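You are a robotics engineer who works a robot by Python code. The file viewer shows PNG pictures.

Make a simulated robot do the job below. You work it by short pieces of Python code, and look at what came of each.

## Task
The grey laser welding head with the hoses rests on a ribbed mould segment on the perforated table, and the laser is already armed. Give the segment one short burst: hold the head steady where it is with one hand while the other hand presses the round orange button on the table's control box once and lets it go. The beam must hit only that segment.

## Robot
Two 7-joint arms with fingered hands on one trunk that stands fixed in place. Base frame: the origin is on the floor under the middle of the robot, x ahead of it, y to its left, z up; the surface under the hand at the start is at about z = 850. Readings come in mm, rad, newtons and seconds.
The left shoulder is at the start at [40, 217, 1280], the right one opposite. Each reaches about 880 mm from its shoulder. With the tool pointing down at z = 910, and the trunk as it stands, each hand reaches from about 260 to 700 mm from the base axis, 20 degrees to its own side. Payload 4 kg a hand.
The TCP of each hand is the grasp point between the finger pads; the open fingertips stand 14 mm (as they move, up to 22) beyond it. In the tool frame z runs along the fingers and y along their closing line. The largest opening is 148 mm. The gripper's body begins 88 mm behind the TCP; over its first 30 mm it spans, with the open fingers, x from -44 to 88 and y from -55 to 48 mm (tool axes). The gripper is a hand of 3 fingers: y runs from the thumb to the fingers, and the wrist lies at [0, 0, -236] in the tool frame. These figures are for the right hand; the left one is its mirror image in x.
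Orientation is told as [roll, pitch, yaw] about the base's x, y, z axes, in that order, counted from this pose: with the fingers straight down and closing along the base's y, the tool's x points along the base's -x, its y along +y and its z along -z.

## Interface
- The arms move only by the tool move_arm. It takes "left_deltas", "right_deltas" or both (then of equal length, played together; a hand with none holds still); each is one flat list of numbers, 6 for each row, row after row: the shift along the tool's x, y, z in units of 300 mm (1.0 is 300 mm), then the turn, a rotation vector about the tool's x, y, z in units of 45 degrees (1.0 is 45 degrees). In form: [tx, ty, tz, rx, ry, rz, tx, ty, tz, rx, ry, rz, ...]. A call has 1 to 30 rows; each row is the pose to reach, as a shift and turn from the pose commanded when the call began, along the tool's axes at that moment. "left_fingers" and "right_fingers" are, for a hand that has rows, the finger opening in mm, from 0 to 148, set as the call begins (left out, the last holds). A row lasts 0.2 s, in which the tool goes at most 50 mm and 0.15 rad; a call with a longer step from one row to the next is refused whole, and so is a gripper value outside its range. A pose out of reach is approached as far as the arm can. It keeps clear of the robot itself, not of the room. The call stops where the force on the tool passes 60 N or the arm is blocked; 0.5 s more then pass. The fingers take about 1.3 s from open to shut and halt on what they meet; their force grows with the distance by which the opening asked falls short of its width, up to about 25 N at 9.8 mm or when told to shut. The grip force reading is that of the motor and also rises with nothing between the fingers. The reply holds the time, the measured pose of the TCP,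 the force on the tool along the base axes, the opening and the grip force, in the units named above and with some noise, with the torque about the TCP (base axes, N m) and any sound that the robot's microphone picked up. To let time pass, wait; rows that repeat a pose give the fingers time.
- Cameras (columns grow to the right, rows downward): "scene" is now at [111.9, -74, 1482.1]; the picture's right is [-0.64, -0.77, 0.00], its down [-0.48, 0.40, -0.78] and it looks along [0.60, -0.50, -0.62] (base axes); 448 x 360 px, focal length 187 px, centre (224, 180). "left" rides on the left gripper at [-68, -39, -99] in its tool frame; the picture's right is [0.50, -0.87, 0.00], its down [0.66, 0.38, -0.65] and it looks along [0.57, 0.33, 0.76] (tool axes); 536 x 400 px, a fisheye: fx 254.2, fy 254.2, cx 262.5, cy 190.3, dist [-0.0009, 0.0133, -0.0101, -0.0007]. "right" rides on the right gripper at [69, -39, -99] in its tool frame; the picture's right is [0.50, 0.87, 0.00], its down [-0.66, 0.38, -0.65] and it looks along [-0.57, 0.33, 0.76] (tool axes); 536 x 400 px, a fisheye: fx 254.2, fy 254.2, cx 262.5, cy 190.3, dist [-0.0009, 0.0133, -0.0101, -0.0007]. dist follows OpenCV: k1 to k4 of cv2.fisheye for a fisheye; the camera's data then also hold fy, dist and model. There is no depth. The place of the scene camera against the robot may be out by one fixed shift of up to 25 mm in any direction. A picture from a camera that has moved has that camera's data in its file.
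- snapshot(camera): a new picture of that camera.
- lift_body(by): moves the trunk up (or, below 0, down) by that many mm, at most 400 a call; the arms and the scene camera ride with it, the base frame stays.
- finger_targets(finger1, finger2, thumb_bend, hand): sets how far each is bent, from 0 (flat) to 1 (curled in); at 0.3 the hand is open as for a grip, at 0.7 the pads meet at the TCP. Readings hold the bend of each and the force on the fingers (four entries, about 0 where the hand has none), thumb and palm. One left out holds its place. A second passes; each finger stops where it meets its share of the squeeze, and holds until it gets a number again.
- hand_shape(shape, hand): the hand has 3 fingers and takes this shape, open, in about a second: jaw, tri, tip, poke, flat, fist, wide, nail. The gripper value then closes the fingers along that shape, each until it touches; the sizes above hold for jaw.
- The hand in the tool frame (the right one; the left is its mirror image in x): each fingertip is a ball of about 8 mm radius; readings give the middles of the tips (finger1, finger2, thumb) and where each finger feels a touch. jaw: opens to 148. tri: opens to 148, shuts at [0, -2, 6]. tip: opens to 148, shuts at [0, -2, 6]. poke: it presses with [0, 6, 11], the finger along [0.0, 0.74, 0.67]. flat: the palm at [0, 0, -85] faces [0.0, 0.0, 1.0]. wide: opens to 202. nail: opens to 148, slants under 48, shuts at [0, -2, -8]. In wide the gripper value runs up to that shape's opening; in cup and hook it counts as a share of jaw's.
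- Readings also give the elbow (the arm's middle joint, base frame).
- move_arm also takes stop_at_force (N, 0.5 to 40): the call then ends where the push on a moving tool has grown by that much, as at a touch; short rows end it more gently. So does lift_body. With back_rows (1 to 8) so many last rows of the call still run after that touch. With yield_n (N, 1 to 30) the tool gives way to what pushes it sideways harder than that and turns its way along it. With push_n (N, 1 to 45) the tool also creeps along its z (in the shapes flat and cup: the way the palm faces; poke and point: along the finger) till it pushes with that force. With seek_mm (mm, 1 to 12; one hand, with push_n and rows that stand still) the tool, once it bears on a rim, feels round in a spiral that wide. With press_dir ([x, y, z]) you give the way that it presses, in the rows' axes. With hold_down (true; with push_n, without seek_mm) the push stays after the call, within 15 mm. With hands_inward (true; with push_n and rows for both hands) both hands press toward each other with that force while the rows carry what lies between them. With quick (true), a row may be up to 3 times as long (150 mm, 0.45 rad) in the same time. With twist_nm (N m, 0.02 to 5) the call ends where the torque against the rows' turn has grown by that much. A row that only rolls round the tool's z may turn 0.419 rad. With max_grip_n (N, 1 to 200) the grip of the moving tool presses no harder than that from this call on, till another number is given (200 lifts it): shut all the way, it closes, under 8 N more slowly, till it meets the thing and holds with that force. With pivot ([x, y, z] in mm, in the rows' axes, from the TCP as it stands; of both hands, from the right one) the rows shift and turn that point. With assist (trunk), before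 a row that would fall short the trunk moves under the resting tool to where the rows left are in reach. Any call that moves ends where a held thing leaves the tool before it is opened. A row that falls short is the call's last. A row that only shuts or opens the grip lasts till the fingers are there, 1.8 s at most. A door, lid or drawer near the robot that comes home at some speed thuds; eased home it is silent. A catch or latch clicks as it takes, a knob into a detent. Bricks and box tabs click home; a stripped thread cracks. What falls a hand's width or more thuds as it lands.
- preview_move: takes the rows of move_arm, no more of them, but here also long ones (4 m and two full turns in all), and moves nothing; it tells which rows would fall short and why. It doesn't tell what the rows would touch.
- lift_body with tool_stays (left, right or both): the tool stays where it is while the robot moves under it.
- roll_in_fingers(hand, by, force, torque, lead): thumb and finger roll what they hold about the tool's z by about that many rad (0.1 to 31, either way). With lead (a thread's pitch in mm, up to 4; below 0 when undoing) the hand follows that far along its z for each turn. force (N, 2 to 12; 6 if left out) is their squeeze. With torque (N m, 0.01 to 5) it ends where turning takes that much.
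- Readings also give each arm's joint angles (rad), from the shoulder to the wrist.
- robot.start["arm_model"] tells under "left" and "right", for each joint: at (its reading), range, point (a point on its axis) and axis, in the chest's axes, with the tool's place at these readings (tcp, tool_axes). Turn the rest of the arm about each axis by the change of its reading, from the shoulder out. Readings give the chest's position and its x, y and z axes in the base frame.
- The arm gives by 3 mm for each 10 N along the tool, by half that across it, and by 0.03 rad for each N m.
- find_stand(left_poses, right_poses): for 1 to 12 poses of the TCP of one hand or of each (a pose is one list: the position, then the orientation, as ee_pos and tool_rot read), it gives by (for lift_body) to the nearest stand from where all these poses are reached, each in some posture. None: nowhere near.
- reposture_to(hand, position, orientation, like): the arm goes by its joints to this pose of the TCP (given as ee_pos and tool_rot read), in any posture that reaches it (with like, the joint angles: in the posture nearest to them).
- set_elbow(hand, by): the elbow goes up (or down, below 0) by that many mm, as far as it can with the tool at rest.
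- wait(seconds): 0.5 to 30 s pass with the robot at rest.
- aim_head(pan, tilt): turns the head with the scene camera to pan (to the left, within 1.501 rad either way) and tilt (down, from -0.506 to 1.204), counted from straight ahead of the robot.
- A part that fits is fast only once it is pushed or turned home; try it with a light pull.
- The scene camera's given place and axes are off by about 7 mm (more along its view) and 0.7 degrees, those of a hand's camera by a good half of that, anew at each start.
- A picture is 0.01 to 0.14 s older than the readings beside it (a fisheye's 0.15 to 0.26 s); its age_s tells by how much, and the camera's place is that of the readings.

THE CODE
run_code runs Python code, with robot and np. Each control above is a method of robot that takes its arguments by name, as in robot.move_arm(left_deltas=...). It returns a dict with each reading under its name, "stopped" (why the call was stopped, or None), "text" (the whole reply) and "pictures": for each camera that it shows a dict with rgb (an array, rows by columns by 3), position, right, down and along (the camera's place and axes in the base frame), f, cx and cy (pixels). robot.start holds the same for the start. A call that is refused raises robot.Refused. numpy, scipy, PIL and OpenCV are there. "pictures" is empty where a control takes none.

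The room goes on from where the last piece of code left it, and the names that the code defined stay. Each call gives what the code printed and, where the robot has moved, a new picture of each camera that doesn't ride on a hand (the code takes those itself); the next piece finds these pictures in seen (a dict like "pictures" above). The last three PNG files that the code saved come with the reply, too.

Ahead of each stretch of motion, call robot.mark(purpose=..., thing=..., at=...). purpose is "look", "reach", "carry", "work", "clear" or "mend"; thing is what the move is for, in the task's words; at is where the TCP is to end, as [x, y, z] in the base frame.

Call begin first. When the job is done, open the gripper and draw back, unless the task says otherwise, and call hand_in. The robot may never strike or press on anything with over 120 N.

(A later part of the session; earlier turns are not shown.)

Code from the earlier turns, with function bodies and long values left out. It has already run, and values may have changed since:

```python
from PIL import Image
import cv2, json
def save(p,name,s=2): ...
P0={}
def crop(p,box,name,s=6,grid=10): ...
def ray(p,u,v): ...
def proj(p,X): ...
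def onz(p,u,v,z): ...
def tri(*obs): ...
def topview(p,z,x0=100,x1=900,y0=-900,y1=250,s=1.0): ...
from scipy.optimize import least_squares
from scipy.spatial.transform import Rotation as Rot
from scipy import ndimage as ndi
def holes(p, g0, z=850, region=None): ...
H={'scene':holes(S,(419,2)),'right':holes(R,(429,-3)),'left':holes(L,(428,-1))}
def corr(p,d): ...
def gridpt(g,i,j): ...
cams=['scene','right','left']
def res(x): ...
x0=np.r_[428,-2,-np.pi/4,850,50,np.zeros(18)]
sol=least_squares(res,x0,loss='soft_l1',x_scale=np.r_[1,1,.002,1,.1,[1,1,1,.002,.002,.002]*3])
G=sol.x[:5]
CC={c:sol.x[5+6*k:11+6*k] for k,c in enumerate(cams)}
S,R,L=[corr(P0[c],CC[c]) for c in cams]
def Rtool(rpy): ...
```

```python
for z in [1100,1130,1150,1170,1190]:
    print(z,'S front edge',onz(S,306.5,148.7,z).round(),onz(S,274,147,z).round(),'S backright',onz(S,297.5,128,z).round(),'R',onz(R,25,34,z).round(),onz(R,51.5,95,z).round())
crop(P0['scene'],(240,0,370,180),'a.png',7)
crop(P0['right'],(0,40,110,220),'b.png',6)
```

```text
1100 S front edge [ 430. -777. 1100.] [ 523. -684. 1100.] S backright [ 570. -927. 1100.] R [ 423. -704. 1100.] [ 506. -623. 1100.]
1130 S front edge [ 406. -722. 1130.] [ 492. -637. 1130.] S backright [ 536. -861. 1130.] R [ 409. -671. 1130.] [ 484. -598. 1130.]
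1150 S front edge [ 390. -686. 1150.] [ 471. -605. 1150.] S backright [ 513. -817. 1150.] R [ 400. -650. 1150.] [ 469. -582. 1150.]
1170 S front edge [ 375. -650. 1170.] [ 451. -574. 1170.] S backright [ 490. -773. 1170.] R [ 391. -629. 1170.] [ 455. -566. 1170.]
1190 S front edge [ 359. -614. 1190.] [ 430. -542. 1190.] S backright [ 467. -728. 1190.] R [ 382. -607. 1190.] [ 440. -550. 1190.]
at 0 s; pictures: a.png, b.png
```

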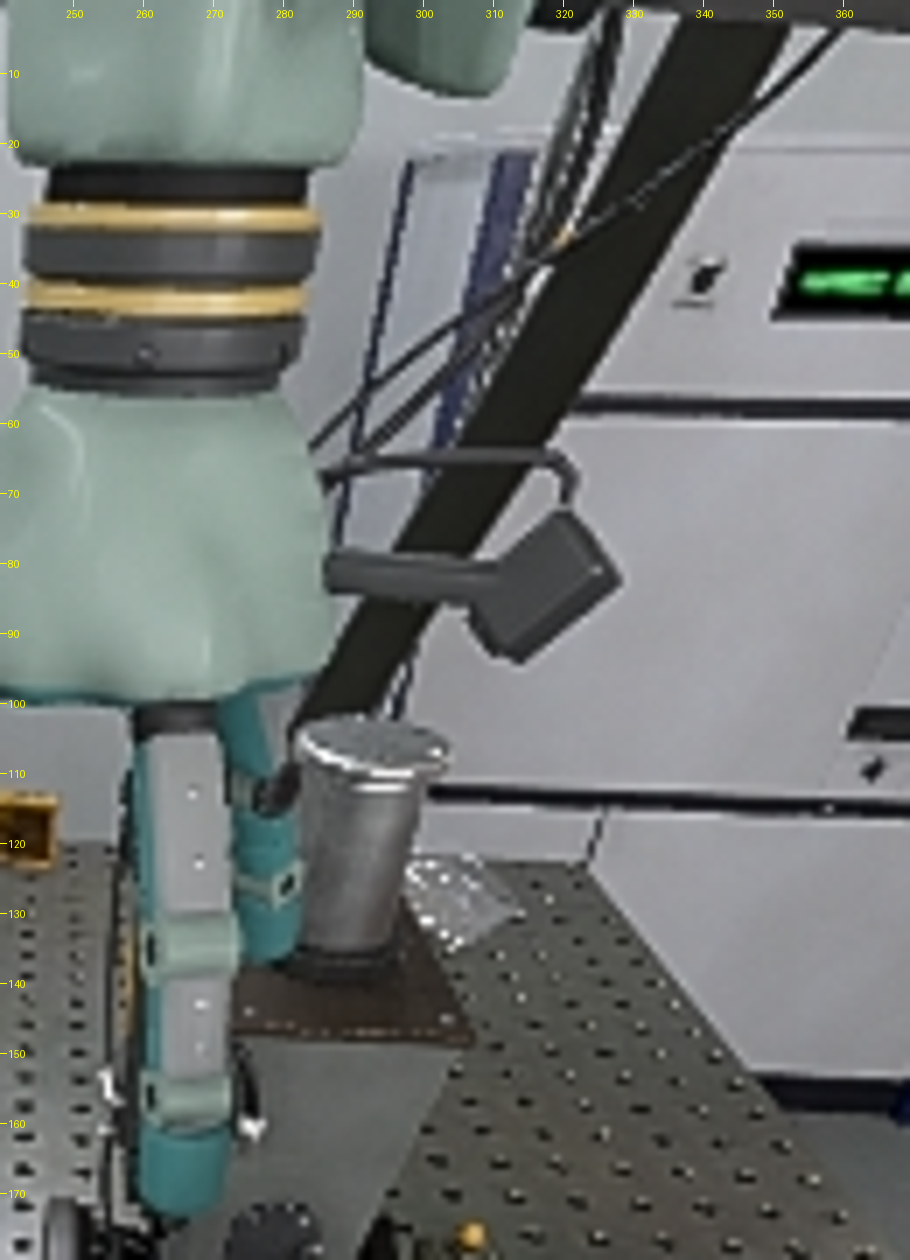

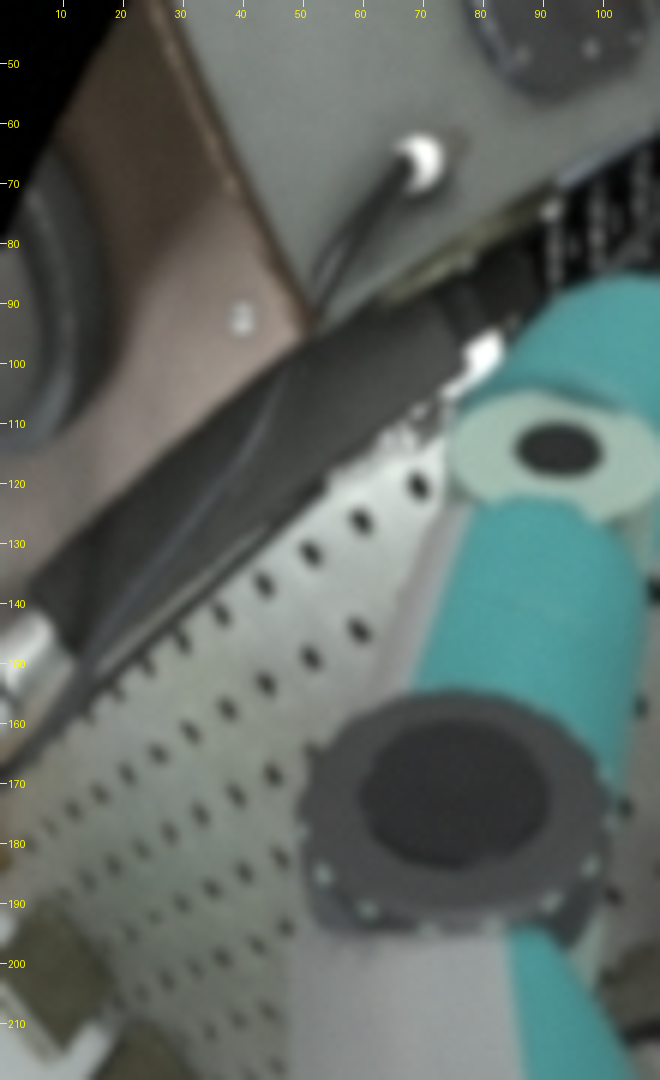

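```python
def uv(X): return np.array([(X[0]-X[1])/2**.5,(X[0]+X[1])/2**.5,X[2]]).round(1)
def xy(u,v,z): return np.array([(u+v)/2**.5,(v-u)/2**.5,z])
print('plate FR',uv(onz(S,306.5,148.7,1174)),'FL',uv(onz(R,51.5,95,1174)),'BR',uv(onz(S,297.5,128,1174)))
print('collar front S',uv(onz(S,288,139.7,1174)),'R',uv(onz(R,17.5,92,1174)),uv(onz(R,10,67,1174)),uv(onz(R,10,111,1174)))
for u in range(770,830,10):
    def atu(p,a,b,u):
        o,d=ray(p,a,b); e=np.array([1,-1,0])/2**.5; return uv(o+d*(u-o@e)/(d@e))
    print(u,'top c',atu(S,292.7,105.8,u),'L',atu(S,282,104.5,u),'R',atu(S,303.7,107.5,u),'body',atu(S,282.5,120,u),atu(S,298.5,120,u),'base',atu(S,288.5,133,u))
print('hose')
for u in range(760,900,30):
    print(u,[atu(S,a,b,u) for a,b in [(289,97),(311,57),(343,3)]],'R',[atu(R,a,b,u) for a,b in [(80,90),(45,115),(10,143),(2,152)]])
```

```text
plate FR [ 717.1 -191.8 1174. ] FL [ 717.8  -78.7 1174. ] BR [ 883. -197. 1174.]
collar front S [ 776.1 -141.6 1174. ] R [ 776.4 -113.3 1174. ] [ 768.5 -149.  1174. ] [ 814.5 -100.9 1174. ]
770 top c [ 770.  -128.7 1293.7] L [ 770.   -95.  1296.4] R [ 770.  -163.6 1289.7] body [ 770.  -106.6 1246.9] [ 770.  -157.9 1249.2] base [ 770.  -136.  1202.2]
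780 top c [ 780.  -131.3 1290.6] L [ 780.   -97.1 1293.4] R [ 780.  -166.8 1286.6] body [ 780.  -108.8 1243.1] [ 780.  -161.  1245.4] base [ 780.  -138.8 1197.7]
790 top c [ 790.  -133.9 1287.5] L [ 790.   -99.1 1290.4] R [ 790.  -170.  1283.5] body [ 790.  -111.1 1239.3] [ 790.  -164.1 1241.6] base [ 790.  -141.5 1193.2]
800 top c [ 800.  -136.5 1284.5] L [ 800.  -101.2 1287.3] R [ 800.  -173.1 1280.4] body [ 800.  -113.3 1235.5] [ 800.  -167.1 1237.9] base [ 800.  -144.2 1188.6]
810 top c [ 810.  -139.1 1281.4] L [ 810.  -103.2 1284.3] R [ 810.  -176.3 1277.3] body [ 810.  -115.6 1231.7] [ 810.  -170.2 1234.1] base [ 810.  -146.9 1184.1]
820 top c [ 820.  -141.7 1278.4] L [ 820.  -105.3 1281.3] R [ 820.  -179.5 1274.1] body [ 820.  -117.8 1227.8] [ 820.  -173.3 1230.3] base [ 820.  -149.6 1179.6]
hose
760 [array([ 760. , -109.2, 1322. ]), array([ 760. , -143.9, 1424.2]), array([ 760. , -184.6, 1529.1])] R [array([ 760. ,  -62.8, 1075.4]), array([ 760. ,  -62.5, 1163.2]), array([ 760. ,  -63.9, 1233.6]), array([ 760. ,  -62.6, 1249.7])]
790 [array([ 790. , -116.2, 1314.1]), array([ 790. , -152.6, 1421.2]), array([ 790. , -195.2, 1531.3])] R [array([ 790. ,  -62.4, 1041.5]), array([ 790. ,  -62.1, 1138.4]), array([ 790. ,  -63.7, 1215.9]), array([ 790. ,  -62.3, 1233.7])]
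820 [array([ 820. , -123.2, 1306.1]), array([ 820. , -161.2, 1418.3]), array([ 820. , -205.9, 1533.5])] R [array([ 820. ,  -62. , 1007.6]), array([ 820. ,  -61.7, 1113.6]), array([ 820. ,  -63.4, 1198.3]), array([ 820. ,  -61.9, 1217.7])]
850 [array([ 850. , -130.1, 1298.2]), array([ 850. , -169.9, 1415.4]), array([ 850. , -216.6, 1535.7])] R [array([850. , -61.7, 973.8]), array([ 850. ,  -61.3, 1088.7]), array([ 850. ,  -63.2, 1180.7]), array([ 850. ,  -61.5, 1201.8])]
880 [array([ 880. , -137.1, 1290.3]), array([ 880. , -178.6, 1412.4]), array([ 880. , -227.2, 1537.9])] R [array([880. , -61.3, 939.9]), array([ 880. ,  -61. , 1063.9]), array([ 880. ,  -63. , 1163.1]), array([ 880. ,  -61.2, 1185.8])]
at 0 s; pictures: none, as the robot has not moved
```

```python
last=robot.start
def pose(h,r=None):
    r=r or last
    return np.array(r[h+'_ee_pos'],float),Rtool(r[h+'_tool_rot'])
def Rof(yaw,tilt=0,head=0):
    # yaw of the hand; tilt: fingers lean from straight down toward heading 'head' (deg)
    a=np.radians(head); ax=np.array([np.sin(a),-np.cos(a),0])
    return Rot.from_rotvec(ax*np.radians(tilt)).as_matrix()@Rtool([0,0,np.radians(yaw)])
def rpy(Rm): return Rot.from_matrix(Rm@np.diag([-1,1,-1])).as_euler('xyz')
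def row(p0,R0,p,Rm):
    return list(R0.T@(np.array(p)-p0)/300)+list(Rot.from_matrix(R0.T@Rm).as_rotvec()/(np.pi/4))
print(Rof(-45,20,-45)[:,2])
p0,R0=pose('right')
for yaw in [-45,-75]:
  for tilt in [0,12,25]:
    Rm=Rof(yaw,tilt,-45); C=xy(805,-138,1245)
    rows=row(p0,R0,C-Rm[:,2]*70,Rm)+row(p0,R0,C,Rm)
    print(yaw,tilt,robot.preview_move(right_deltas=rows)['text'])
p0,R0=pose('left')
for yaw in [0,30,65]:
  for tilt in [15,30]:
    Rm=Rof(yaw,tilt,-25); C=np.array([615,-47,905])-Rm@[0,6,11]
    rows=row(p0,R0,C+[0,0,60],Rm)+row(p0,R0,C,Rm)
    print('L',yaw,tilt,robot.preview_move(left_deltas=rows)['text'])
```

```text
[ 0.2418 -0.2418 -0.9397]
-45 0 right hand would fall short: row 1, 2 (row 1: the arm is stretched; short by 40.0 mm and 0.087 rad; the last pose is in reach with the trunk moved by 50.0 mm; with assist the robot looks for a place from which the rows are in reach)
right fingertips at the last pose, as now bent (base frame): [[450.0, -587.0, 1240.0], [551.0, -687.0, 1240.0], [414.0, -724.0, 1240.0]]
-45 12 every row is in reach
right fingertips at the last pose, as now bent (base frame): [[452.0, -589.0, 1226.0], [551.0, -687.0, 1255.0], [415.0, -725.0, 1240.0]]
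-45 25 every row is in reach
right fingertips at the last pose, as now bent (base frame): [[457.0, -593.0, 1211.0], [548.0, -684.0, 1271.0], [415.0, -726.0, 1241.0]]
-75 0 right hand would fall short: row 1, 2 (row 1: the arm is stretched; short by 39.0 mm and 0.14 rad; the last pose is in reach with the trunk moved by 50.0 mm; with assist the robot looks for a place from which the rows are in reach)
right fingertips at the last pose, as now bent (base frame): [[493.0, -587.0, 1240.0], [530.0, -724.0, 1240.0], [392.0, -687.0, 1240.0]]
-75 12 every row is in reach
right fingertips at the last pose, as now bent (base frame): [[494.0, -588.0, 1232.0], [529.0, -723.0, 1258.0], [394.0, -689.0, 1232.0]]
-75 25 every row is in reach
right fingertips at the last pose, as now bent (base frame): [[497.0, -591.0, 1223.0], [526.0, -720.0, 1276.0], [397.0, -692.0, 1223.0]]
L 0 15 every row is in reach
left fingertips at the last pose, as now bent (base frame): [[683.0, -10.0, 924.0], [545.0, -12.0, 890.0], [612.0, -133.0, 920.0]]
L 0 30 every row is in reach
left fingertips at the last pose, as now bent (base frame): [[677.0, -7.0, 935.0], [551.0, -15.0, 870.0], [608.0, -131.0, 929.0]]
L 30 15 every row is in reach
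left fingertips at the last pose, as now bent (base frame): [[657.0, 20.0, 914.0], [537.0, -52.0, 892.0], [655.0, -121.0, 930.0]]
L 30 30 every row is in reach
left fingertips at the last pose, as now bent (base frame): [[655.0, 21.0, 916.0], [542.0, -54.0, 875.0], [647.0, -117.0, 947.0]]
L 65 15 every row is in reach
left fingertips at the last pose, as now bent (base frame): [[613.0, 33.0, 901.0], [553.0, -96.0, 901.0], [690.0, -82.0, 934.0]]
L 65 30 every row is in reach
left fingertips at the last pose, as now bent (base frame): [[615.0, 32.0, 892.0], [555.0, -97.0, 892.0], [681.0, -77.0, 954.0]]
at 0 s; pictures: scene
```

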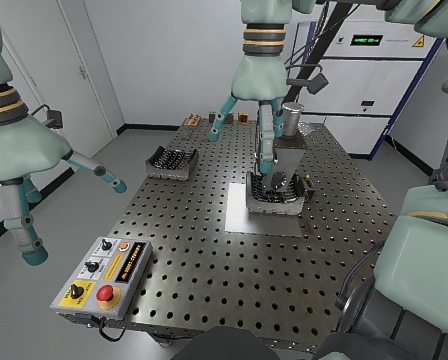

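```python
from scipy.spatial.transform import Slerp
CMD={h:pose(h,robot.start) for h in ['left','right']}
def path(h,way,n=None,vmax=42,wmax=0.135,ease=True):
    p0,R0=CMD[h]
    ps=[p0]+[np.array(w[0],float) for w in way]; Rs=[R0]+[w[1] for w in way]
    seg=[max(np.linalg.norm(ps[i+1]-ps[i])/vmax,Rot.from_matrix(Rs[i].T@Rs[i+1]).magnitude()/wmax,1e-3) for i in range(len(way))]
    T=np.r_[0,np.cumsum(seg)]
    n=n or int(np.ceil(T[-1]*(1.25 if ease else 1)))+(1 if ease else 0)
    t=np.arange(1,n+1)/n
    if ease:
        a=0.2; s=np.where(t<a,t*t/(2*a),np.where(t>1-a,1-a-(1-t)**2/(2*a),t-a/2))/(1-a)
    else: s=t
    s=np.clip(s*T[-1],0,T[-1])
    if len(way)>1:
        from scipy.interpolate import PchipInterpolator
        Pp=PchipInterpolator(T,np.array(ps))(s)
    else: Pp=ps[0]+np.outer(s/T[-1],ps[1]-ps[0])
    Rr=Slerp(T,Rot.from_matrix(np.array(Rs)))(s).as_matrix()
    rows=[]
    for p,Rm in zip(Pp,Rr): rows+=row(p0,R0,p,Rm)
    return [float(x) for x in rows]
def show(r,hs=('left','right')):
    print('stopped:',r['stopped'],'clock',r['clock'])
    for h in hs:
        print(h,{k[len(h)+1:]:r[k] for k in r if k.startswith(h+'_')})
def go(h,way,n=None,vmax=42,**kw):
    global last
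    rows=path(h,way,n,vmax)
    last=robot.move_arm(**{h+'_deltas':rows},**kw)
    CMD[h]=(np.array(way[-1][0],float),way[-1][1]) if not last['stopped'] else pose(h)
    print(last['text'])
    return last
def snap(c):
    p=robot.snapshot(camera=c)['pictures'][c]
    return corr(p,CC[c])
W=[((375,-470,1335),Rof(-55,10,-45))]
print(robot.preview_move(right_deltas=path('right',W))['text'])
robot.mark(purpose='reach',thing='laser welding head',at=[375,-470,1335])
go('right',W)
R1=snap('right'); S1=snap('scene')
save(R1,'a.png',2); crop(S1,(200,0,400,240),'b.png',5)
```

```text
every row is in reach
right fingertips at the last pose, as now bent (base frame): [[369.0, -389.0, 1319.0], [449.0, -504.0, 1344.0], [309.0, -517.0, 1327.0]]
clock: 3.5
left_ee_pos: [453.0, -14.2, 1255.8]
left_tool_rot: [0.002, 0.004, 0.0]
left_ft_force: [-0.7, 0.1, 0.1]
left_ft_torque: [-0.01, 0.03, -0.01]
left_grip_width: 148.1
left_gripper_force: 0.0
left_shape: jaw
left_bend: [0.3, 0.3, 0.3]
left_finger forces: [0.1, 0.0, 0.1, 0.1, 0.0, 0.0]
left_fingertips: [[-71.3, 40.4, 6.4], [70.8, 40.9, 6.0], [0.0, -81.8, 6.1]]
left_joint angles: [2.07, 0.176, -1.597, 1.508, -1.768, 2.042, -0.908]
left_elbow: [360.0, 251.6, 1454.7]
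right_ee_pos: [374.5, -468.9, 1335.7]
right_tool_rot: [0.027, -0.173, -0.962]
right_ft_force: [1.2, -0.5, 0.0]
right_ft_torque: [0.03, -0.02, 0.0]
right_grip_width: 147.7
right_gripper_force: 0.1
right_shape: jaw
right_bend: [0.3, 0.3, 0.3]
right_finger forces: [0.0, 0.0, 0.0, 0.0, 0.0, 0.1]
right_fingertips: [[70.9, 40.2, 6.2], [-70.4, 41.6, 6.0], [-0.5, -82.3, 5.8]]
right_joint angles: [-0.075, 2.164, 0.456, 1.707, -1.817, 2.128, 2.14]
right_elbow: [80.2, -510.6, 1490.6]
right joints allow a turn about the tool's z of: [0.873, -5.061]
trunk travel left (down, up): [-450.0, 56.0]
chest position: [4.9, -2.2, 1278.2]
chest axes: [[1.0, 0.0, -0.0036], [0.0, 1.0, 0.0018], [0.0036, -0.0018, 1.0]]
head pan, tilt: [-0.693, 0.668]
at 4 s; pictures: scene, a.png, b.png
```

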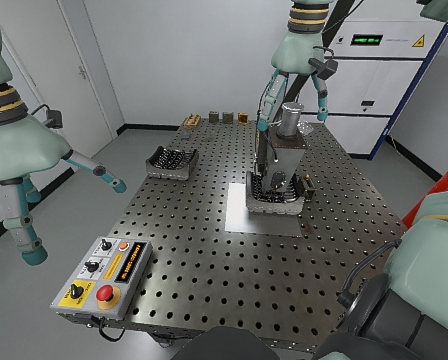

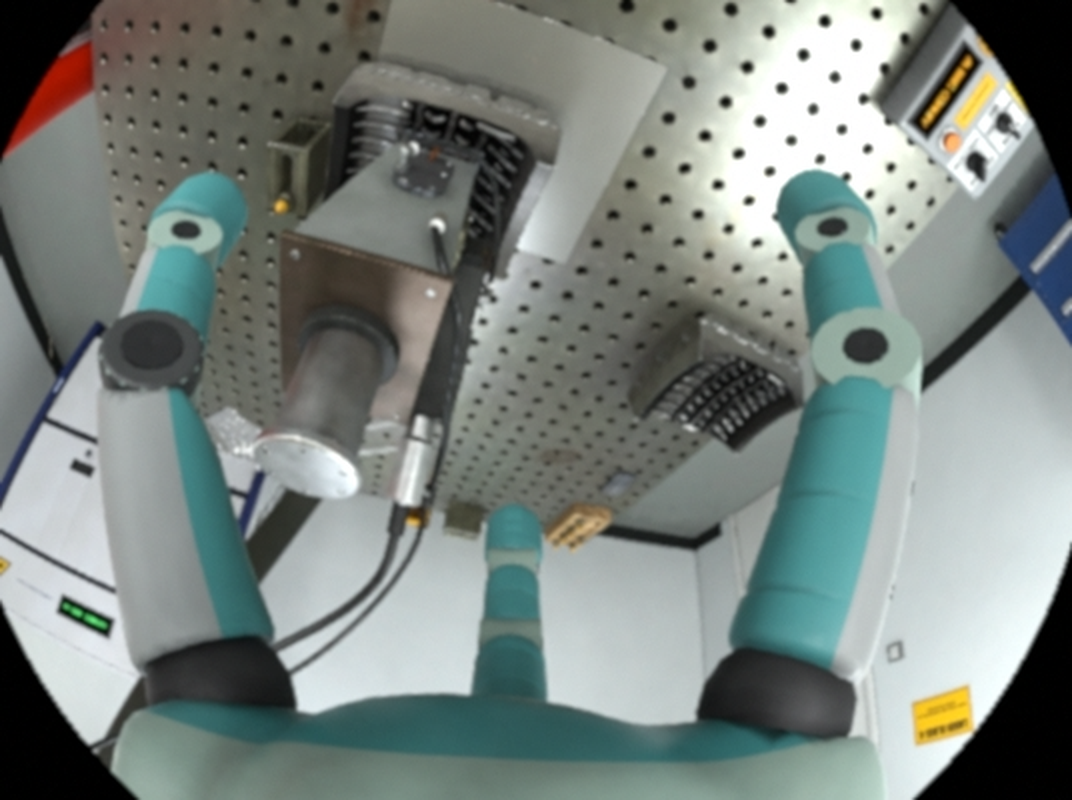

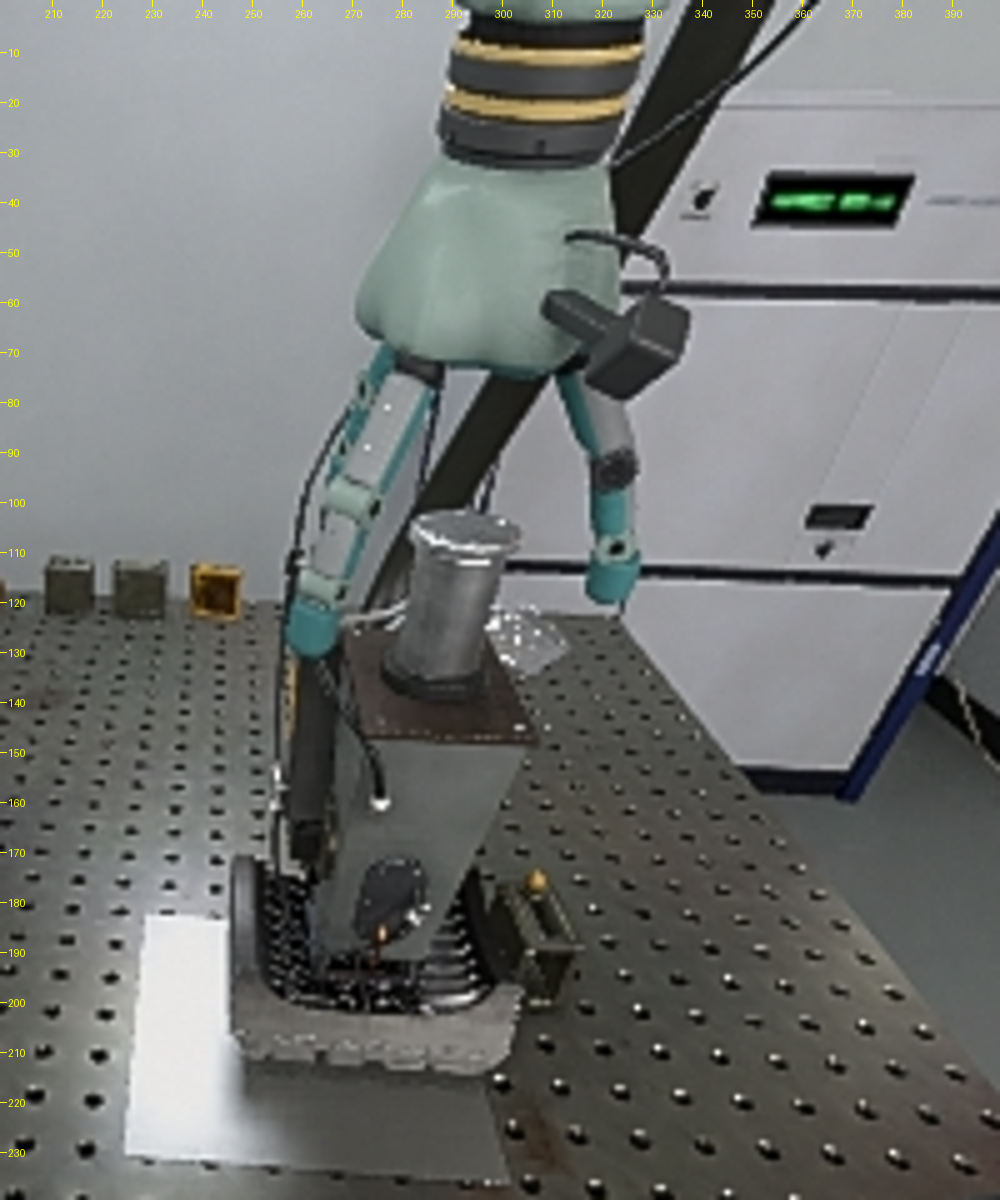

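```python
crop(R1,(100,100,250,260),'a.png',7)
crop(R1,(30,220,240,400),'b.png',5)
crop(S1,(245,60,335,170),'c.png',10)
```

```text
at 4 s; pictures: a.png, b.png, c.png
```

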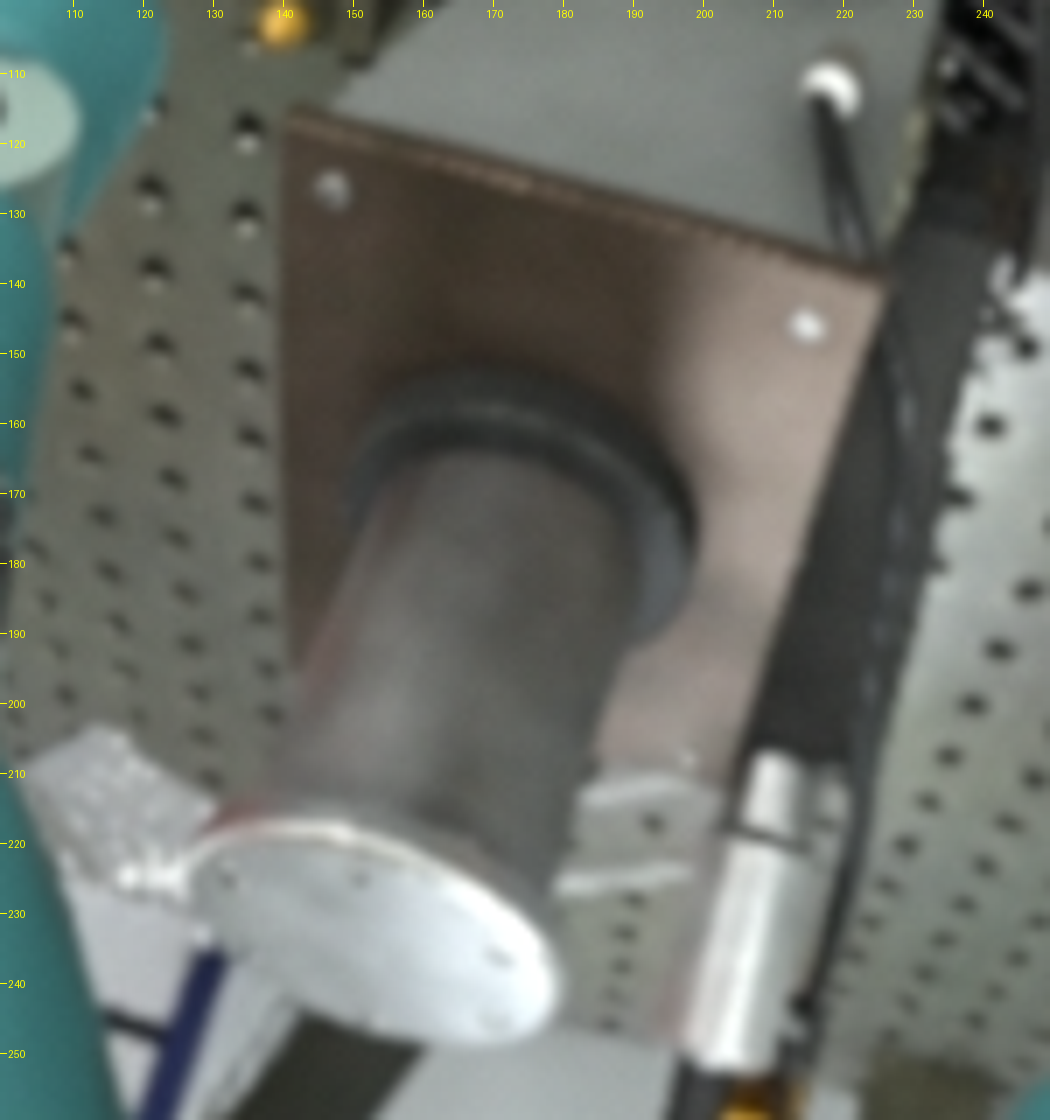

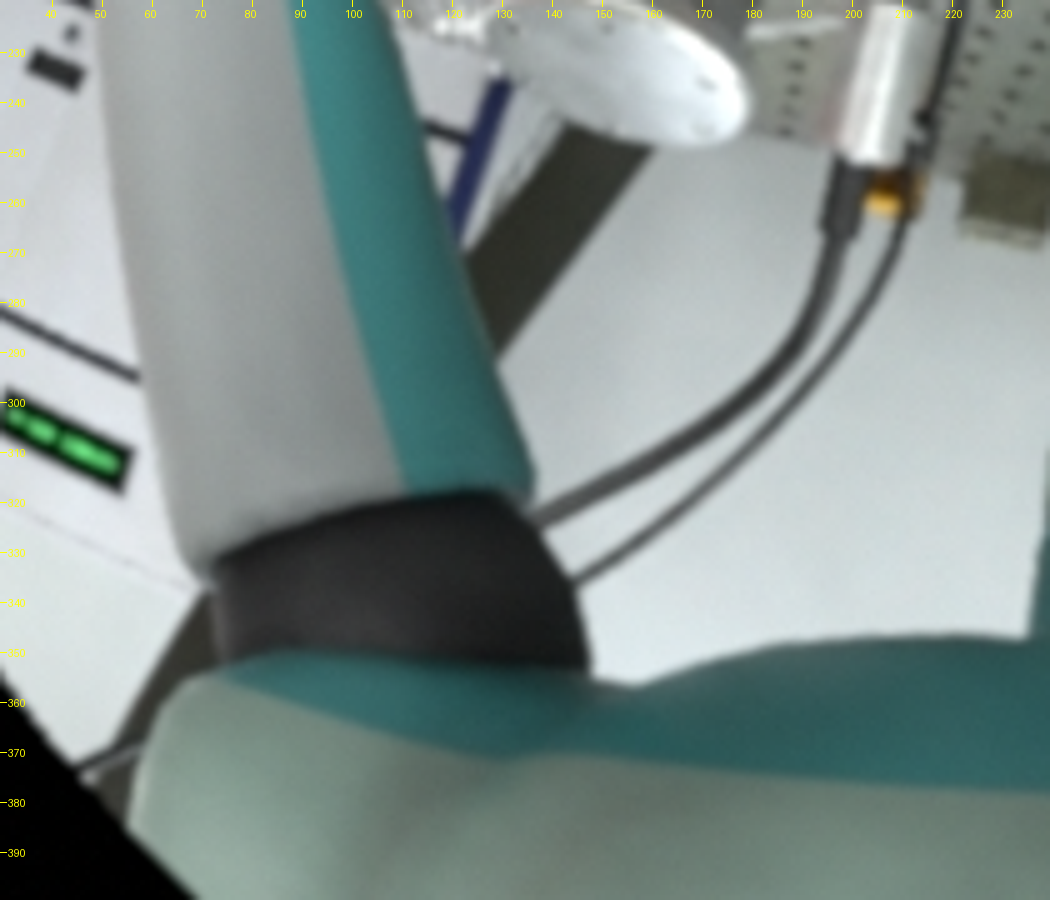

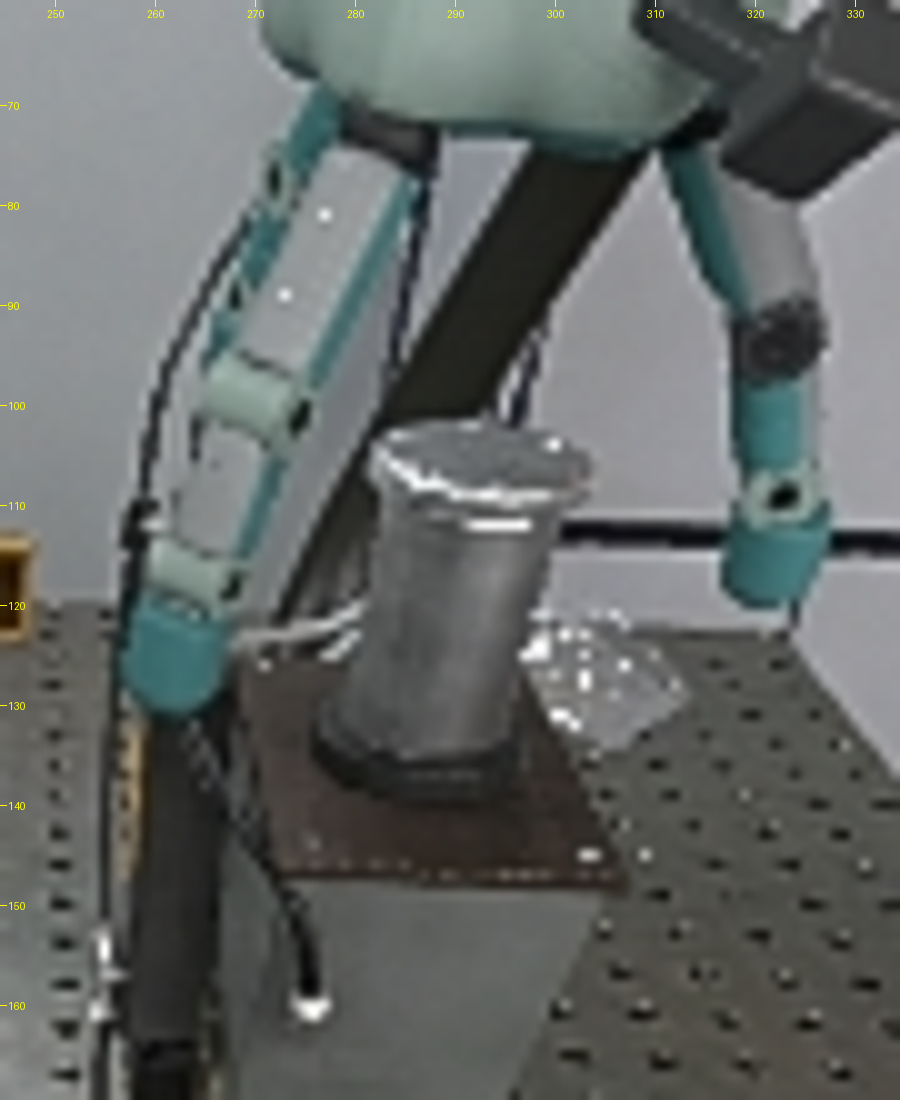

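```python
def T(*o):
    X,e=tri(*o); return X,uv(X),e
print('FR',T((R1,140,116.5),(S1,307,147.7)))
print('FL',T((R1,226,140.5),(S1,272,146),(R,51.5,95)))
print('screwFL',T((R1,214.7,146),(S1,275.7,143.8),(R,40,92.5)))
print('screwFR',T((R1,147,126.5),(S1,303.3,145)))
print('flange',T((R1,152.5,233),(S1,292.6,105.4),(S,292.7,105.8)))
print('coupling bottom',T((R1,213,208),(R,10,145)))
print('fitting',T((S,275.5,160.5),(R,70,66.5),(R1,218,112)))
print('btn',T((S,123,245),(R,307.2,198),(R1,475.5,70.5)))
def dens(c,n=60):
    c=np.array(c,float); t=np.linspace(0,len(c)-1,n*len(c)); return np.c_[np.interp(t,range(len(c)),c[:,0]),np.interp(t,range(len(c)),c[:,1])]
def match(pa,A,pb,B):
    B=dens(B,15)
    for a in A:
        best=min((( np.linalg.norm(proj(pb,tri((pa,*a),(pb,*b))[0])-b),tuple(b)) for b in B))
        print(a,np.round(best[1],1),round(best[0],2),T((pa,*a),(pb,*best[1]))[1])
print('thin')
match(R1,[(210,266),(203,281),(185,302),(165,321),(146,336),(47,373)],S,[(258.5,112),(258.5,108),(260,99.3),(264,89.3),(269,81.3),(284,63),(300,48),(320,35),(345,16),(360,3)])
print('thick')
match(R1,[(198,262),(194,280),(185,295),(165,310),(140,323)],S,[(264,110),(265,98),(270,87),(280,75),(292,63),(305,50),(318,37)])
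print('strap')
match(R1,[(151,248),(127,280),(68,350)],S,[(277,118),(289,97),(311,57),(343,3)])
```

```text
FR (array([ 366.9, -638.2, 1180.6]), array([ 710.7, -191.8, 1180.6]), [1.7, 1.7])
FL (array([ 448.6, -560.4, 1177.9]), array([ 713.5,  -79.1, 1177.9]), [1.9, 1.3, 0.6])
screwFL (array([ 447.8, -576.4, 1181.8]), array([ 724.2,  -90.9, 1181.8]), [1.6, 0.2, 1.4])
screwFR (array([ 381.5, -636.8, 1184.7]), array([ 720. , -180.5, 1184.7]), [1.2, 1.2])
flange (array([ 462.6, -653.4, 1287.3]), array([ 789.1, -134.9, 1287.3]), [3.0, 1.8, 1.2])
coupling bottom (array([ 591.5, -679.5, 1152.8]), array([ 898.7,  -62.2, 1152.8]), [2.5, 2.5])
fitting (array([ 434.4, -576.4, 1122.5]), array([ 714.7, -100.4, 1122.5]), [0.9, 1.3, 2.2])
btn (array([612.7, -47.6, 909.9]), array([466.9, 399.6, 909.9]), [1.0, 1.4, 1.9])
thin
(210, 266) [259.3 103.6] 0.08 [ 970.2  -42.4 1236.1]
(203, 281) [261.4  95.7] 0.04 [ 990.1  -48.9 1262.5]
(185, 302) [268.   82.9] 0.06 [1033.8  -74.  1302.7]
(165, 321) [277.9  70.5] 0.23 [1030.5 -105.8 1350.6]
(146, 336) [288.1  59.2] 0.11 [1015.5 -134.8 1391. ]
(47, 373) [351.8  10.1] 0.12 [1010.9 -308.  1530.8]
thick
(198, 262) [264.5 104.5] 0.15 [ 981.   -65.8 1229.7]
(194, 280) [266.3  95. ] 0.01 [ 975.9  -67.2 1269.4]
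(185, 295) [270.8  86.1] 0.12 [ 967.3  -78.4 1304.9]
(165, 310) [278.8  76.4] 0.05 [1004.2 -109.2 1333.6]
(140, 323) [289.7  65.3] 0.15 [1077.4 -158.2 1363.1]
strap
(151, 248) [279.4 113.7] 0.05 [1515.6 -243.8 1007.1]
(127, 280) [292.7  90.2] 0.25 [1607.8 -321.2 1145.1]
(68, 350) [343.   3.] 0.93 [ 4294.5 -1455.7  1784.2]
at 4 s; pictures: none, as the robot has not moved
```

```python
RAW={'S0':('scene',P0['scene']),'R0':('right',P0['right']),'L0':('left',P0['left'])}
RAW['R1']=('right',robot.snapshot(camera='right')['pictures']['right'])
RAW['S1']=('scene',robot.snapshot(camera='scene')['pictures']['scene'])
HH={'S0':H['scene'],'R0':H['right'],'L0':H['left']}
HH['R1']=holes(corr(RAW['R1'][1],CC['right']),G[:2]); HH['S1']=holes(corr(RAW['S1'][1],CC['scene']),G[:2])
print({k:len(v) for k,v in HH.items()})
PTS={'FR':[('R1',140,116.5),('S1',307,147.7),('S0',306.8,148.3)],
'FL':[('R1',226,140.5),('S1',272,146),('R0',51.5,95)],
'sFL':[('R1',214.7,146),('S1',275.7,143.8),('R0',40,92.5)],
'sFR':[('R1',147,126.5),('S1',303.3,145),('S0',303.3,145.3)],
'flange':[('R1',152.5,233),('S1',292.6,105.4),('S0',292.7,105.8)],
'fit':[('S0',275.5,160.5),('R0',70,66.5),('R1',218,112),('S1',275.5,160)],
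'btn':[('S0',123,245),('R0',307.2,198),('R1',475.5,70.5)],
'estop':[('S0',104,292),('R0',364.8,182),('L0',225.3,56.7)]}
def bundle():
    global G,CC,CAM,XP
    names=list(RAW); pn=list(PTS)
    def unpack(x):
        g=x[:5]; cc={c:x[5+6*k:11+6*k] for k,c in enumerate(cams)}
        o=23; dd={n:x[o+6*k:o+6*k+6] for k,n in enumerate(names)}; o+=6*len(names)
        xp={n:x[o+3*k:o+3*k+3] for k,n in enumerate(pn)}
        return g,cc,dd,xp
    def res(x):
        g,cc,dd,xp=unpack(x); r=[(g[3]-850)/5,(g[4]-50)/0.05]
        for c in cams:
            sp,sa=(12,0.009) if c=='scene' else (3,0.006)
            r+=list(cc[c][:3]/sp)+list(cc[c][3:]/sa)
        Q={}
        for n in names:
            c,p=RAW[n]; Q[n]=corr(p,cc[c]+dd[n]); r+=list(dd[n][:3]/0.7)+list(dd[n][3:]/0.002)
            for i,j,u,v in HH.get(n,[]): r+=list((proj(Q[n],gridpt(g,i,j))-[u,v])/0.4)
        for k in pn:
            for n,u,v in PTS[k]: r+=list((proj(Q[n],xp[k])-[u,v])/0.6)
        return np.array(r)
    x0=np.r_[G,np.concatenate([CC[c] for c in cams]),np.zeros(6*len(names)),np.concatenate([tri(*[(corr(RAW[n][1],CC[RAW[n][0]]),u,v) for n,u,v in PTS[k]])[0] for k in pn])]
    sc=np.r_[1,1,.002,1,.1,[1,1,1,.002,.002,.002]*(3+len(names)),np.ones(3*len(pn))]
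    sol=least_squares(res,x0,loss='soft_l1',x_scale=sc,max_nfev=25)
    G,CC,dd,XP=unpack(sol.x)
    CAM={n:corr(RAW[n][1],CC[RAW[n][0]]+dd[n]) for n in names}
    print(G,CC,dd,np.sqrt(np.mean(sol.fun**2)))
    for k in pn: print(k,XP[k].round(1),uv(XP[k]),[np.round(proj(CAM[n],XP[k])-[u,v],1).tolist() for n,u,v in PTS[k]])
bundle()
```

```text
{'S0': 81, 'R0': 109, 'L0': 42, 'R1': 83, 'S1': 121}
[423.5037  -3.0165  -0.785  849.3345  50.0053] {'scene': array([ -3.6957, -12.2378,  10.9703,   0.0145,  -0.0053,   0.0034]), 'right': array([ 3.0099, -0.6012,  1.6998, -0.0043, -0.0017,  0.0029]), 'left': array([ 2.5587,  2.2888, -0.5957,  0.0017, -0.0005, -0.004 ])} {'S0': array([ 0.0087,  0.1058, -0.1666, -0.0001,  0.0001,  0.0004]), 'R0': array([-0.0239, -0.3318,  0.2799, -0.0028, -0.001 , -0.0009]), 'L0': array([ 0.1072,  0.1001, -0.0318,  0.0002, -0.0001, -0.0004]), 'R1': array([ 0.1425,  0.2898, -0.1856,  0.0016,  0.0008,  0.0014]), 'S1': array([-0.0208, -0.1363,  0.197 ,  0.0005, -0.0003, -0.0002])} 0.4740173872010094
FR [ 368.2 -644.3 1175.6] [ 716.  -195.2 1175.6] [[0.3, 0.1], [0.3, 0.2], [0.6, -0.1]]
FL [ 449.6 -562.2 1175.4] [ 715.5  -79.7 1175.4] [[0.1, -0.2], [-0.1, 0.3], [-0.4, 0.0]]
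sFL [ 448.6 -577.6 1180.5] [ 725.6  -91.2 1180.5] [[0.1, 0.1], [-0.4, -0.2], [-0.1, -0.3]]
sFR [ 382.9 -641.7 1181. ] [ 724.5 -182.9 1181. ] [[0.1, 0.0], [0.1, 0.0], [0.1, 0.0]]
flange [ 464.7 -658.9 1284.9] [ 794.5 -137.3 1284.9] [[0.1, 0.2], [0.2, 0.2], [0.2, 0.1]]
fit [ 434.3 -577.1 1121.6] [ 715.2 -101.  1121.6] [[0.1, -0.1], [-0.2, -0.3], [0.3, 0.2], [-0.0, 0.2]]
btn [613.1 -46.7 908.5] [466.6 400.5 908.5] [[0.1, 0.1], [0.0, -0.1], [0.1, 0.2]]
estop [479.8  35.7 933.5] [314.1 364.5 933.5] [[0.1, 0.5], [0.1, 0.5], [0.2, -0.2]]
at 4 s; pictures: none, as the robot has not moved
```

```python
def overlay(p,box,name,curves,s=7):
    crop(p,box,name,s); from PIL import ImageDraw
    im=Image.open(name); d=ImageDraw.Draw(im)
    for cv,col in curves:
        pts=[tuple((proj(p,X)-box[:2]+0.5)*s) for X in cv]
        if len(pts)>1: d.line(pts,fill=col,width=1)
        else: x,y=pts[0]; d.ellipse([x-3,y-3,x+3,y+3],outline=col)
    im.save(name)
def circ(c,r,z): return [np.array([c[0]+r*np.cos(a),c[1]+r*np.sin(a),z]) for a in np.linspace(0,2*np.pi,50)]
Cc=XP['flange']
cv=[(circ(Cc,35,1285),(255,0,0))]+[(circ(Cc,28,z),(0,255,0)) for z in (1255,1225,1195)]+[(circ(Cc,35,1176),(0,255,255))]
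overlay(CAM['R1'],(100,100,250,260),'a.png',cv); overlay(CAM['S1'],(255,85,325,160),'b.png',cv,12)
```

```text
at 4 s; pictures: a.png, b.png
```

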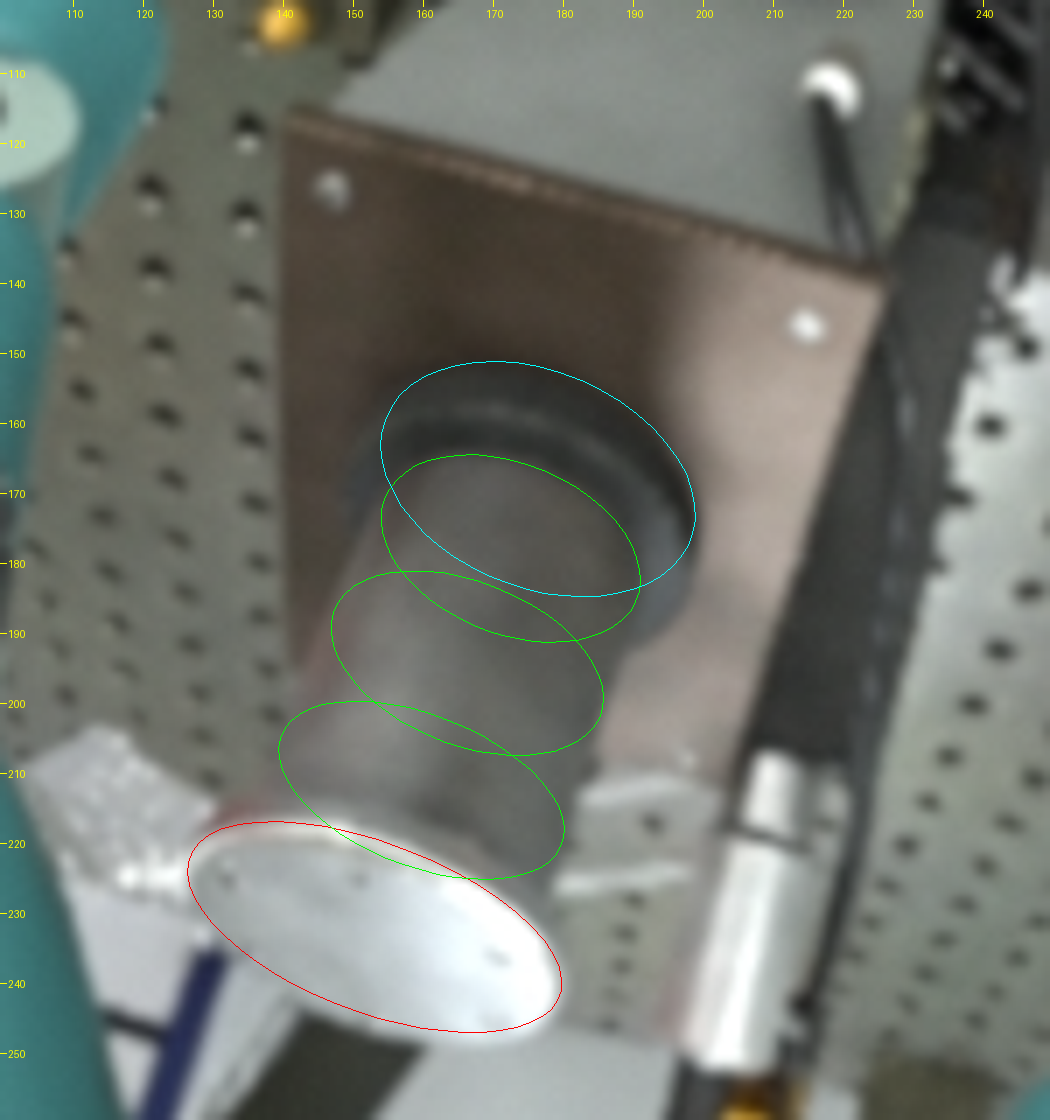

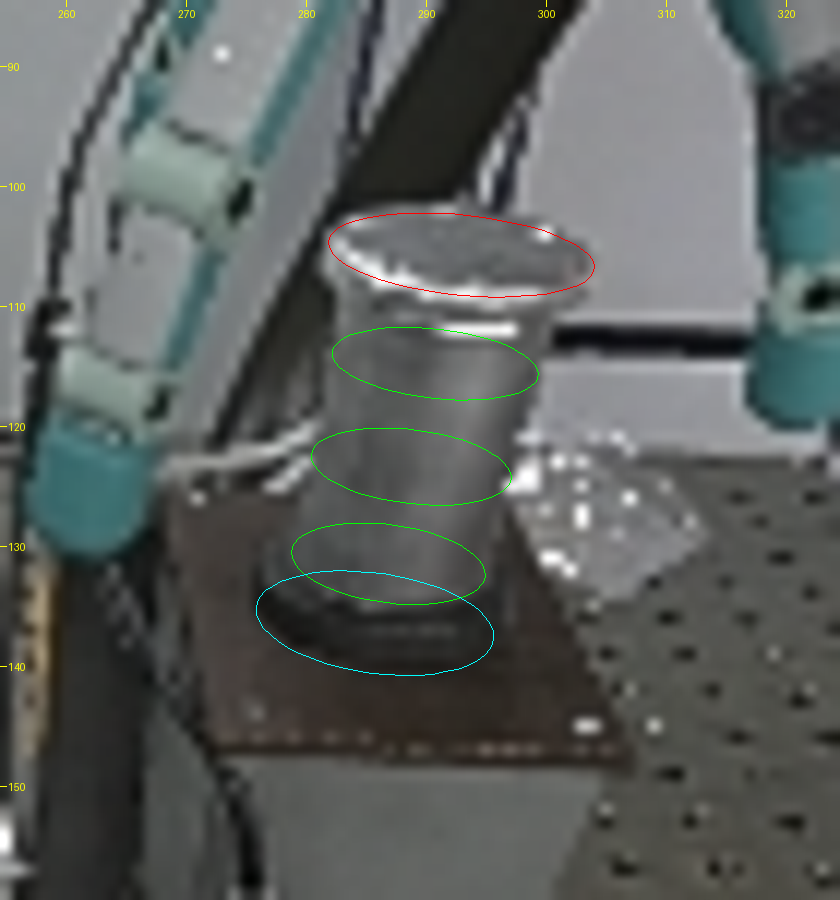

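```python
AX=np.array([465.0,-659.7])
for tilt in [4,6,8]:
    Rg=Rof(-42,tilt,-46); Pg=np.r_[AX,1236]-Rg[:,2]*13
    W=[((440,-612,1318),Rof(-44,10,-46)),(Pg+[-3,5,35],Rof(-42,tilt+1.5,-46)),(Pg,Rg)]
    rows=path('right',W,vmax=30)
    print(tilt,Pg,len(rows)//6,robot.preview_move(right_deltas=rows)['text'])
    p0,R0=CMD['right']; m=[]
    for r_ in np.array(rows).reshape(-1,6):
        p=p0+R0@r_[:3]*300; Rm=R0@Rot.from_rotvec(r_[3:]*np.pi/4).as_matrix()
        d=[]
        for t in last['right_fingertips']:
            X=p+Rm@t; d.append(np.hypot(max(np.linalg.norm(X[:2]-AX)-35,0),max(X[2]-1285,0))-10)
        m.append(round(min(d)))
    print(m)
```

```text
4 [ 464.3701 -659.0477 1248.9683] 12 every row is in reach
right fingertips at the last pose, as now bent (base frame): [[440.0, -581.0, 1239.0], [545.0, -675.0, 1249.0], [410.0, -719.0, 1245.0]]
[120, 106, 86, 69, 55, 45, 38, 32, 31, 35, 36, 36]
6 [ 464.056  -658.7225 1248.9288] 12 every row is in reach
right fingertips at the last pose, as now bent (base frame): [[440.0, -580.0, 1236.0], [544.0, -675.0, 1251.0], [410.0, -719.0, 1245.0]]
[120, 106, 86, 69, 55, 45, 38, 32, 31, 34, 36, 36]
8 [ 463.7432 -658.3985 1248.8735] 12 every row is in reach
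right fingertips at the last pose, as now bent (base frame): [[440.0, -581.0, 1234.0], [544.0, -675.0, 1254.0], [409.0, -719.0, 1245.0]]
[120, 106, 86, 69, 55, 45, 38, 33, 31, 34, 35, 35]
at 4 s; pictures: scene
```

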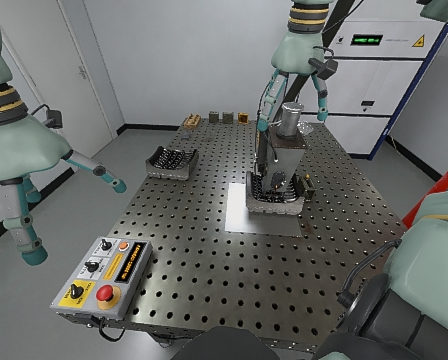

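```python
tilt=6
Rg=Rof(-42,tilt,-46); Pg=np.r_[AX,1236]-Rg[:,2]*13
W=[((440,-612,1318),Rof(-44,10,-46)),(Pg+[-3,5,35],Rof(-42,tilt+1.5,-46)),(Pg,Rg)]
robot.mark(purpose='reach',thing='laser welding head',at=[float(x) for x in Pg])
go('right',W,vmax=30)
RAW['R2']=('right',robot.snapshot(camera='right')['pictures']['right']); R2=corr(RAW['R2'][1],CC['right']); S2=snap('scene')
cv=[(circ(AX,35,1285),(255,0,0))]+[(circ(AX,29.5,z),(0,255,0)) for z in (1255,1225,1195)]+[(circ(AX,36,1176),(0,255,255))]
overlay(R2,(0,0,536,400),'a.png',cv,2); overlay(S2,(240,40,350,220),'b.png',cv,6)
```

```text
clock: 6.4
left_ee_pos: [453.1, -14.1, 1255.9]
left_tool_rot: [0.002, 0.004, 0.0]
left_ft_force: [0.9, 0.0, -0.3]
left_ft_torque: [0.06, 0.02, 0.0]
left_grip_width: 148.1
left_gripper_force: 0.0
left_shape: jaw
left_bend: [0.3, 0.3, 0.3]
left_finger forces: [0.0, 0.1, 0.0, 0.0, 0.0, 0.1]
left_fingertips: [[-71.3, 40.4, 6.4], [70.8, 40.9, 6.0], [0.0, -81.8, 6.1]]
left_joint angles: [2.07, 0.178, -1.597, 1.513, -1.768, 2.04, -0.904]
left_elbow: [361.3, 251.9, 1452.3]
right_ee_pos: [463.5, -657.7, 1250.0]
right_tool_rot: [-0.007, -0.107, -0.729]
right_ft_force: [-0.1, -0.6, -0.3]
right_ft_torque: [0.02, -0.03, 0.03]
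right_grip_width: 147.7
right_gripper_force: 0.1
right_shape: jaw
right_bend: [0.3, 0.3, 0.3]
right_finger forces: [0.1, 0.1, 0.1, 0.1, 0.0, 0.0]
right_fingertips: [[70.9, 40.2, 6.2], [-70.4, 41.6, 6.0], [-0.5, -82.3, 5.8]]
right_joint angles: [-0.658, 2.201, 0.419, 0.798, -1.658, 1.925, 1.269]
right_elbow: [199.0, -504.2, 1441.1]
right joints allow a turn about the tool's z of: [1.745, -4.189]
trunk travel left (down, up): [-450.0, 56.0]
chest position: [6.1, -1.8, 1279.8]
chest axes: [[1.0, 0.0, -0.0043], [0.0, 1.0, 0.0023], [0.0043, -0.0023, 1.0]]
head pan, tilt: [-0.693, 0.668]
at 6 s; pictures: scene, a.png, b.png
```

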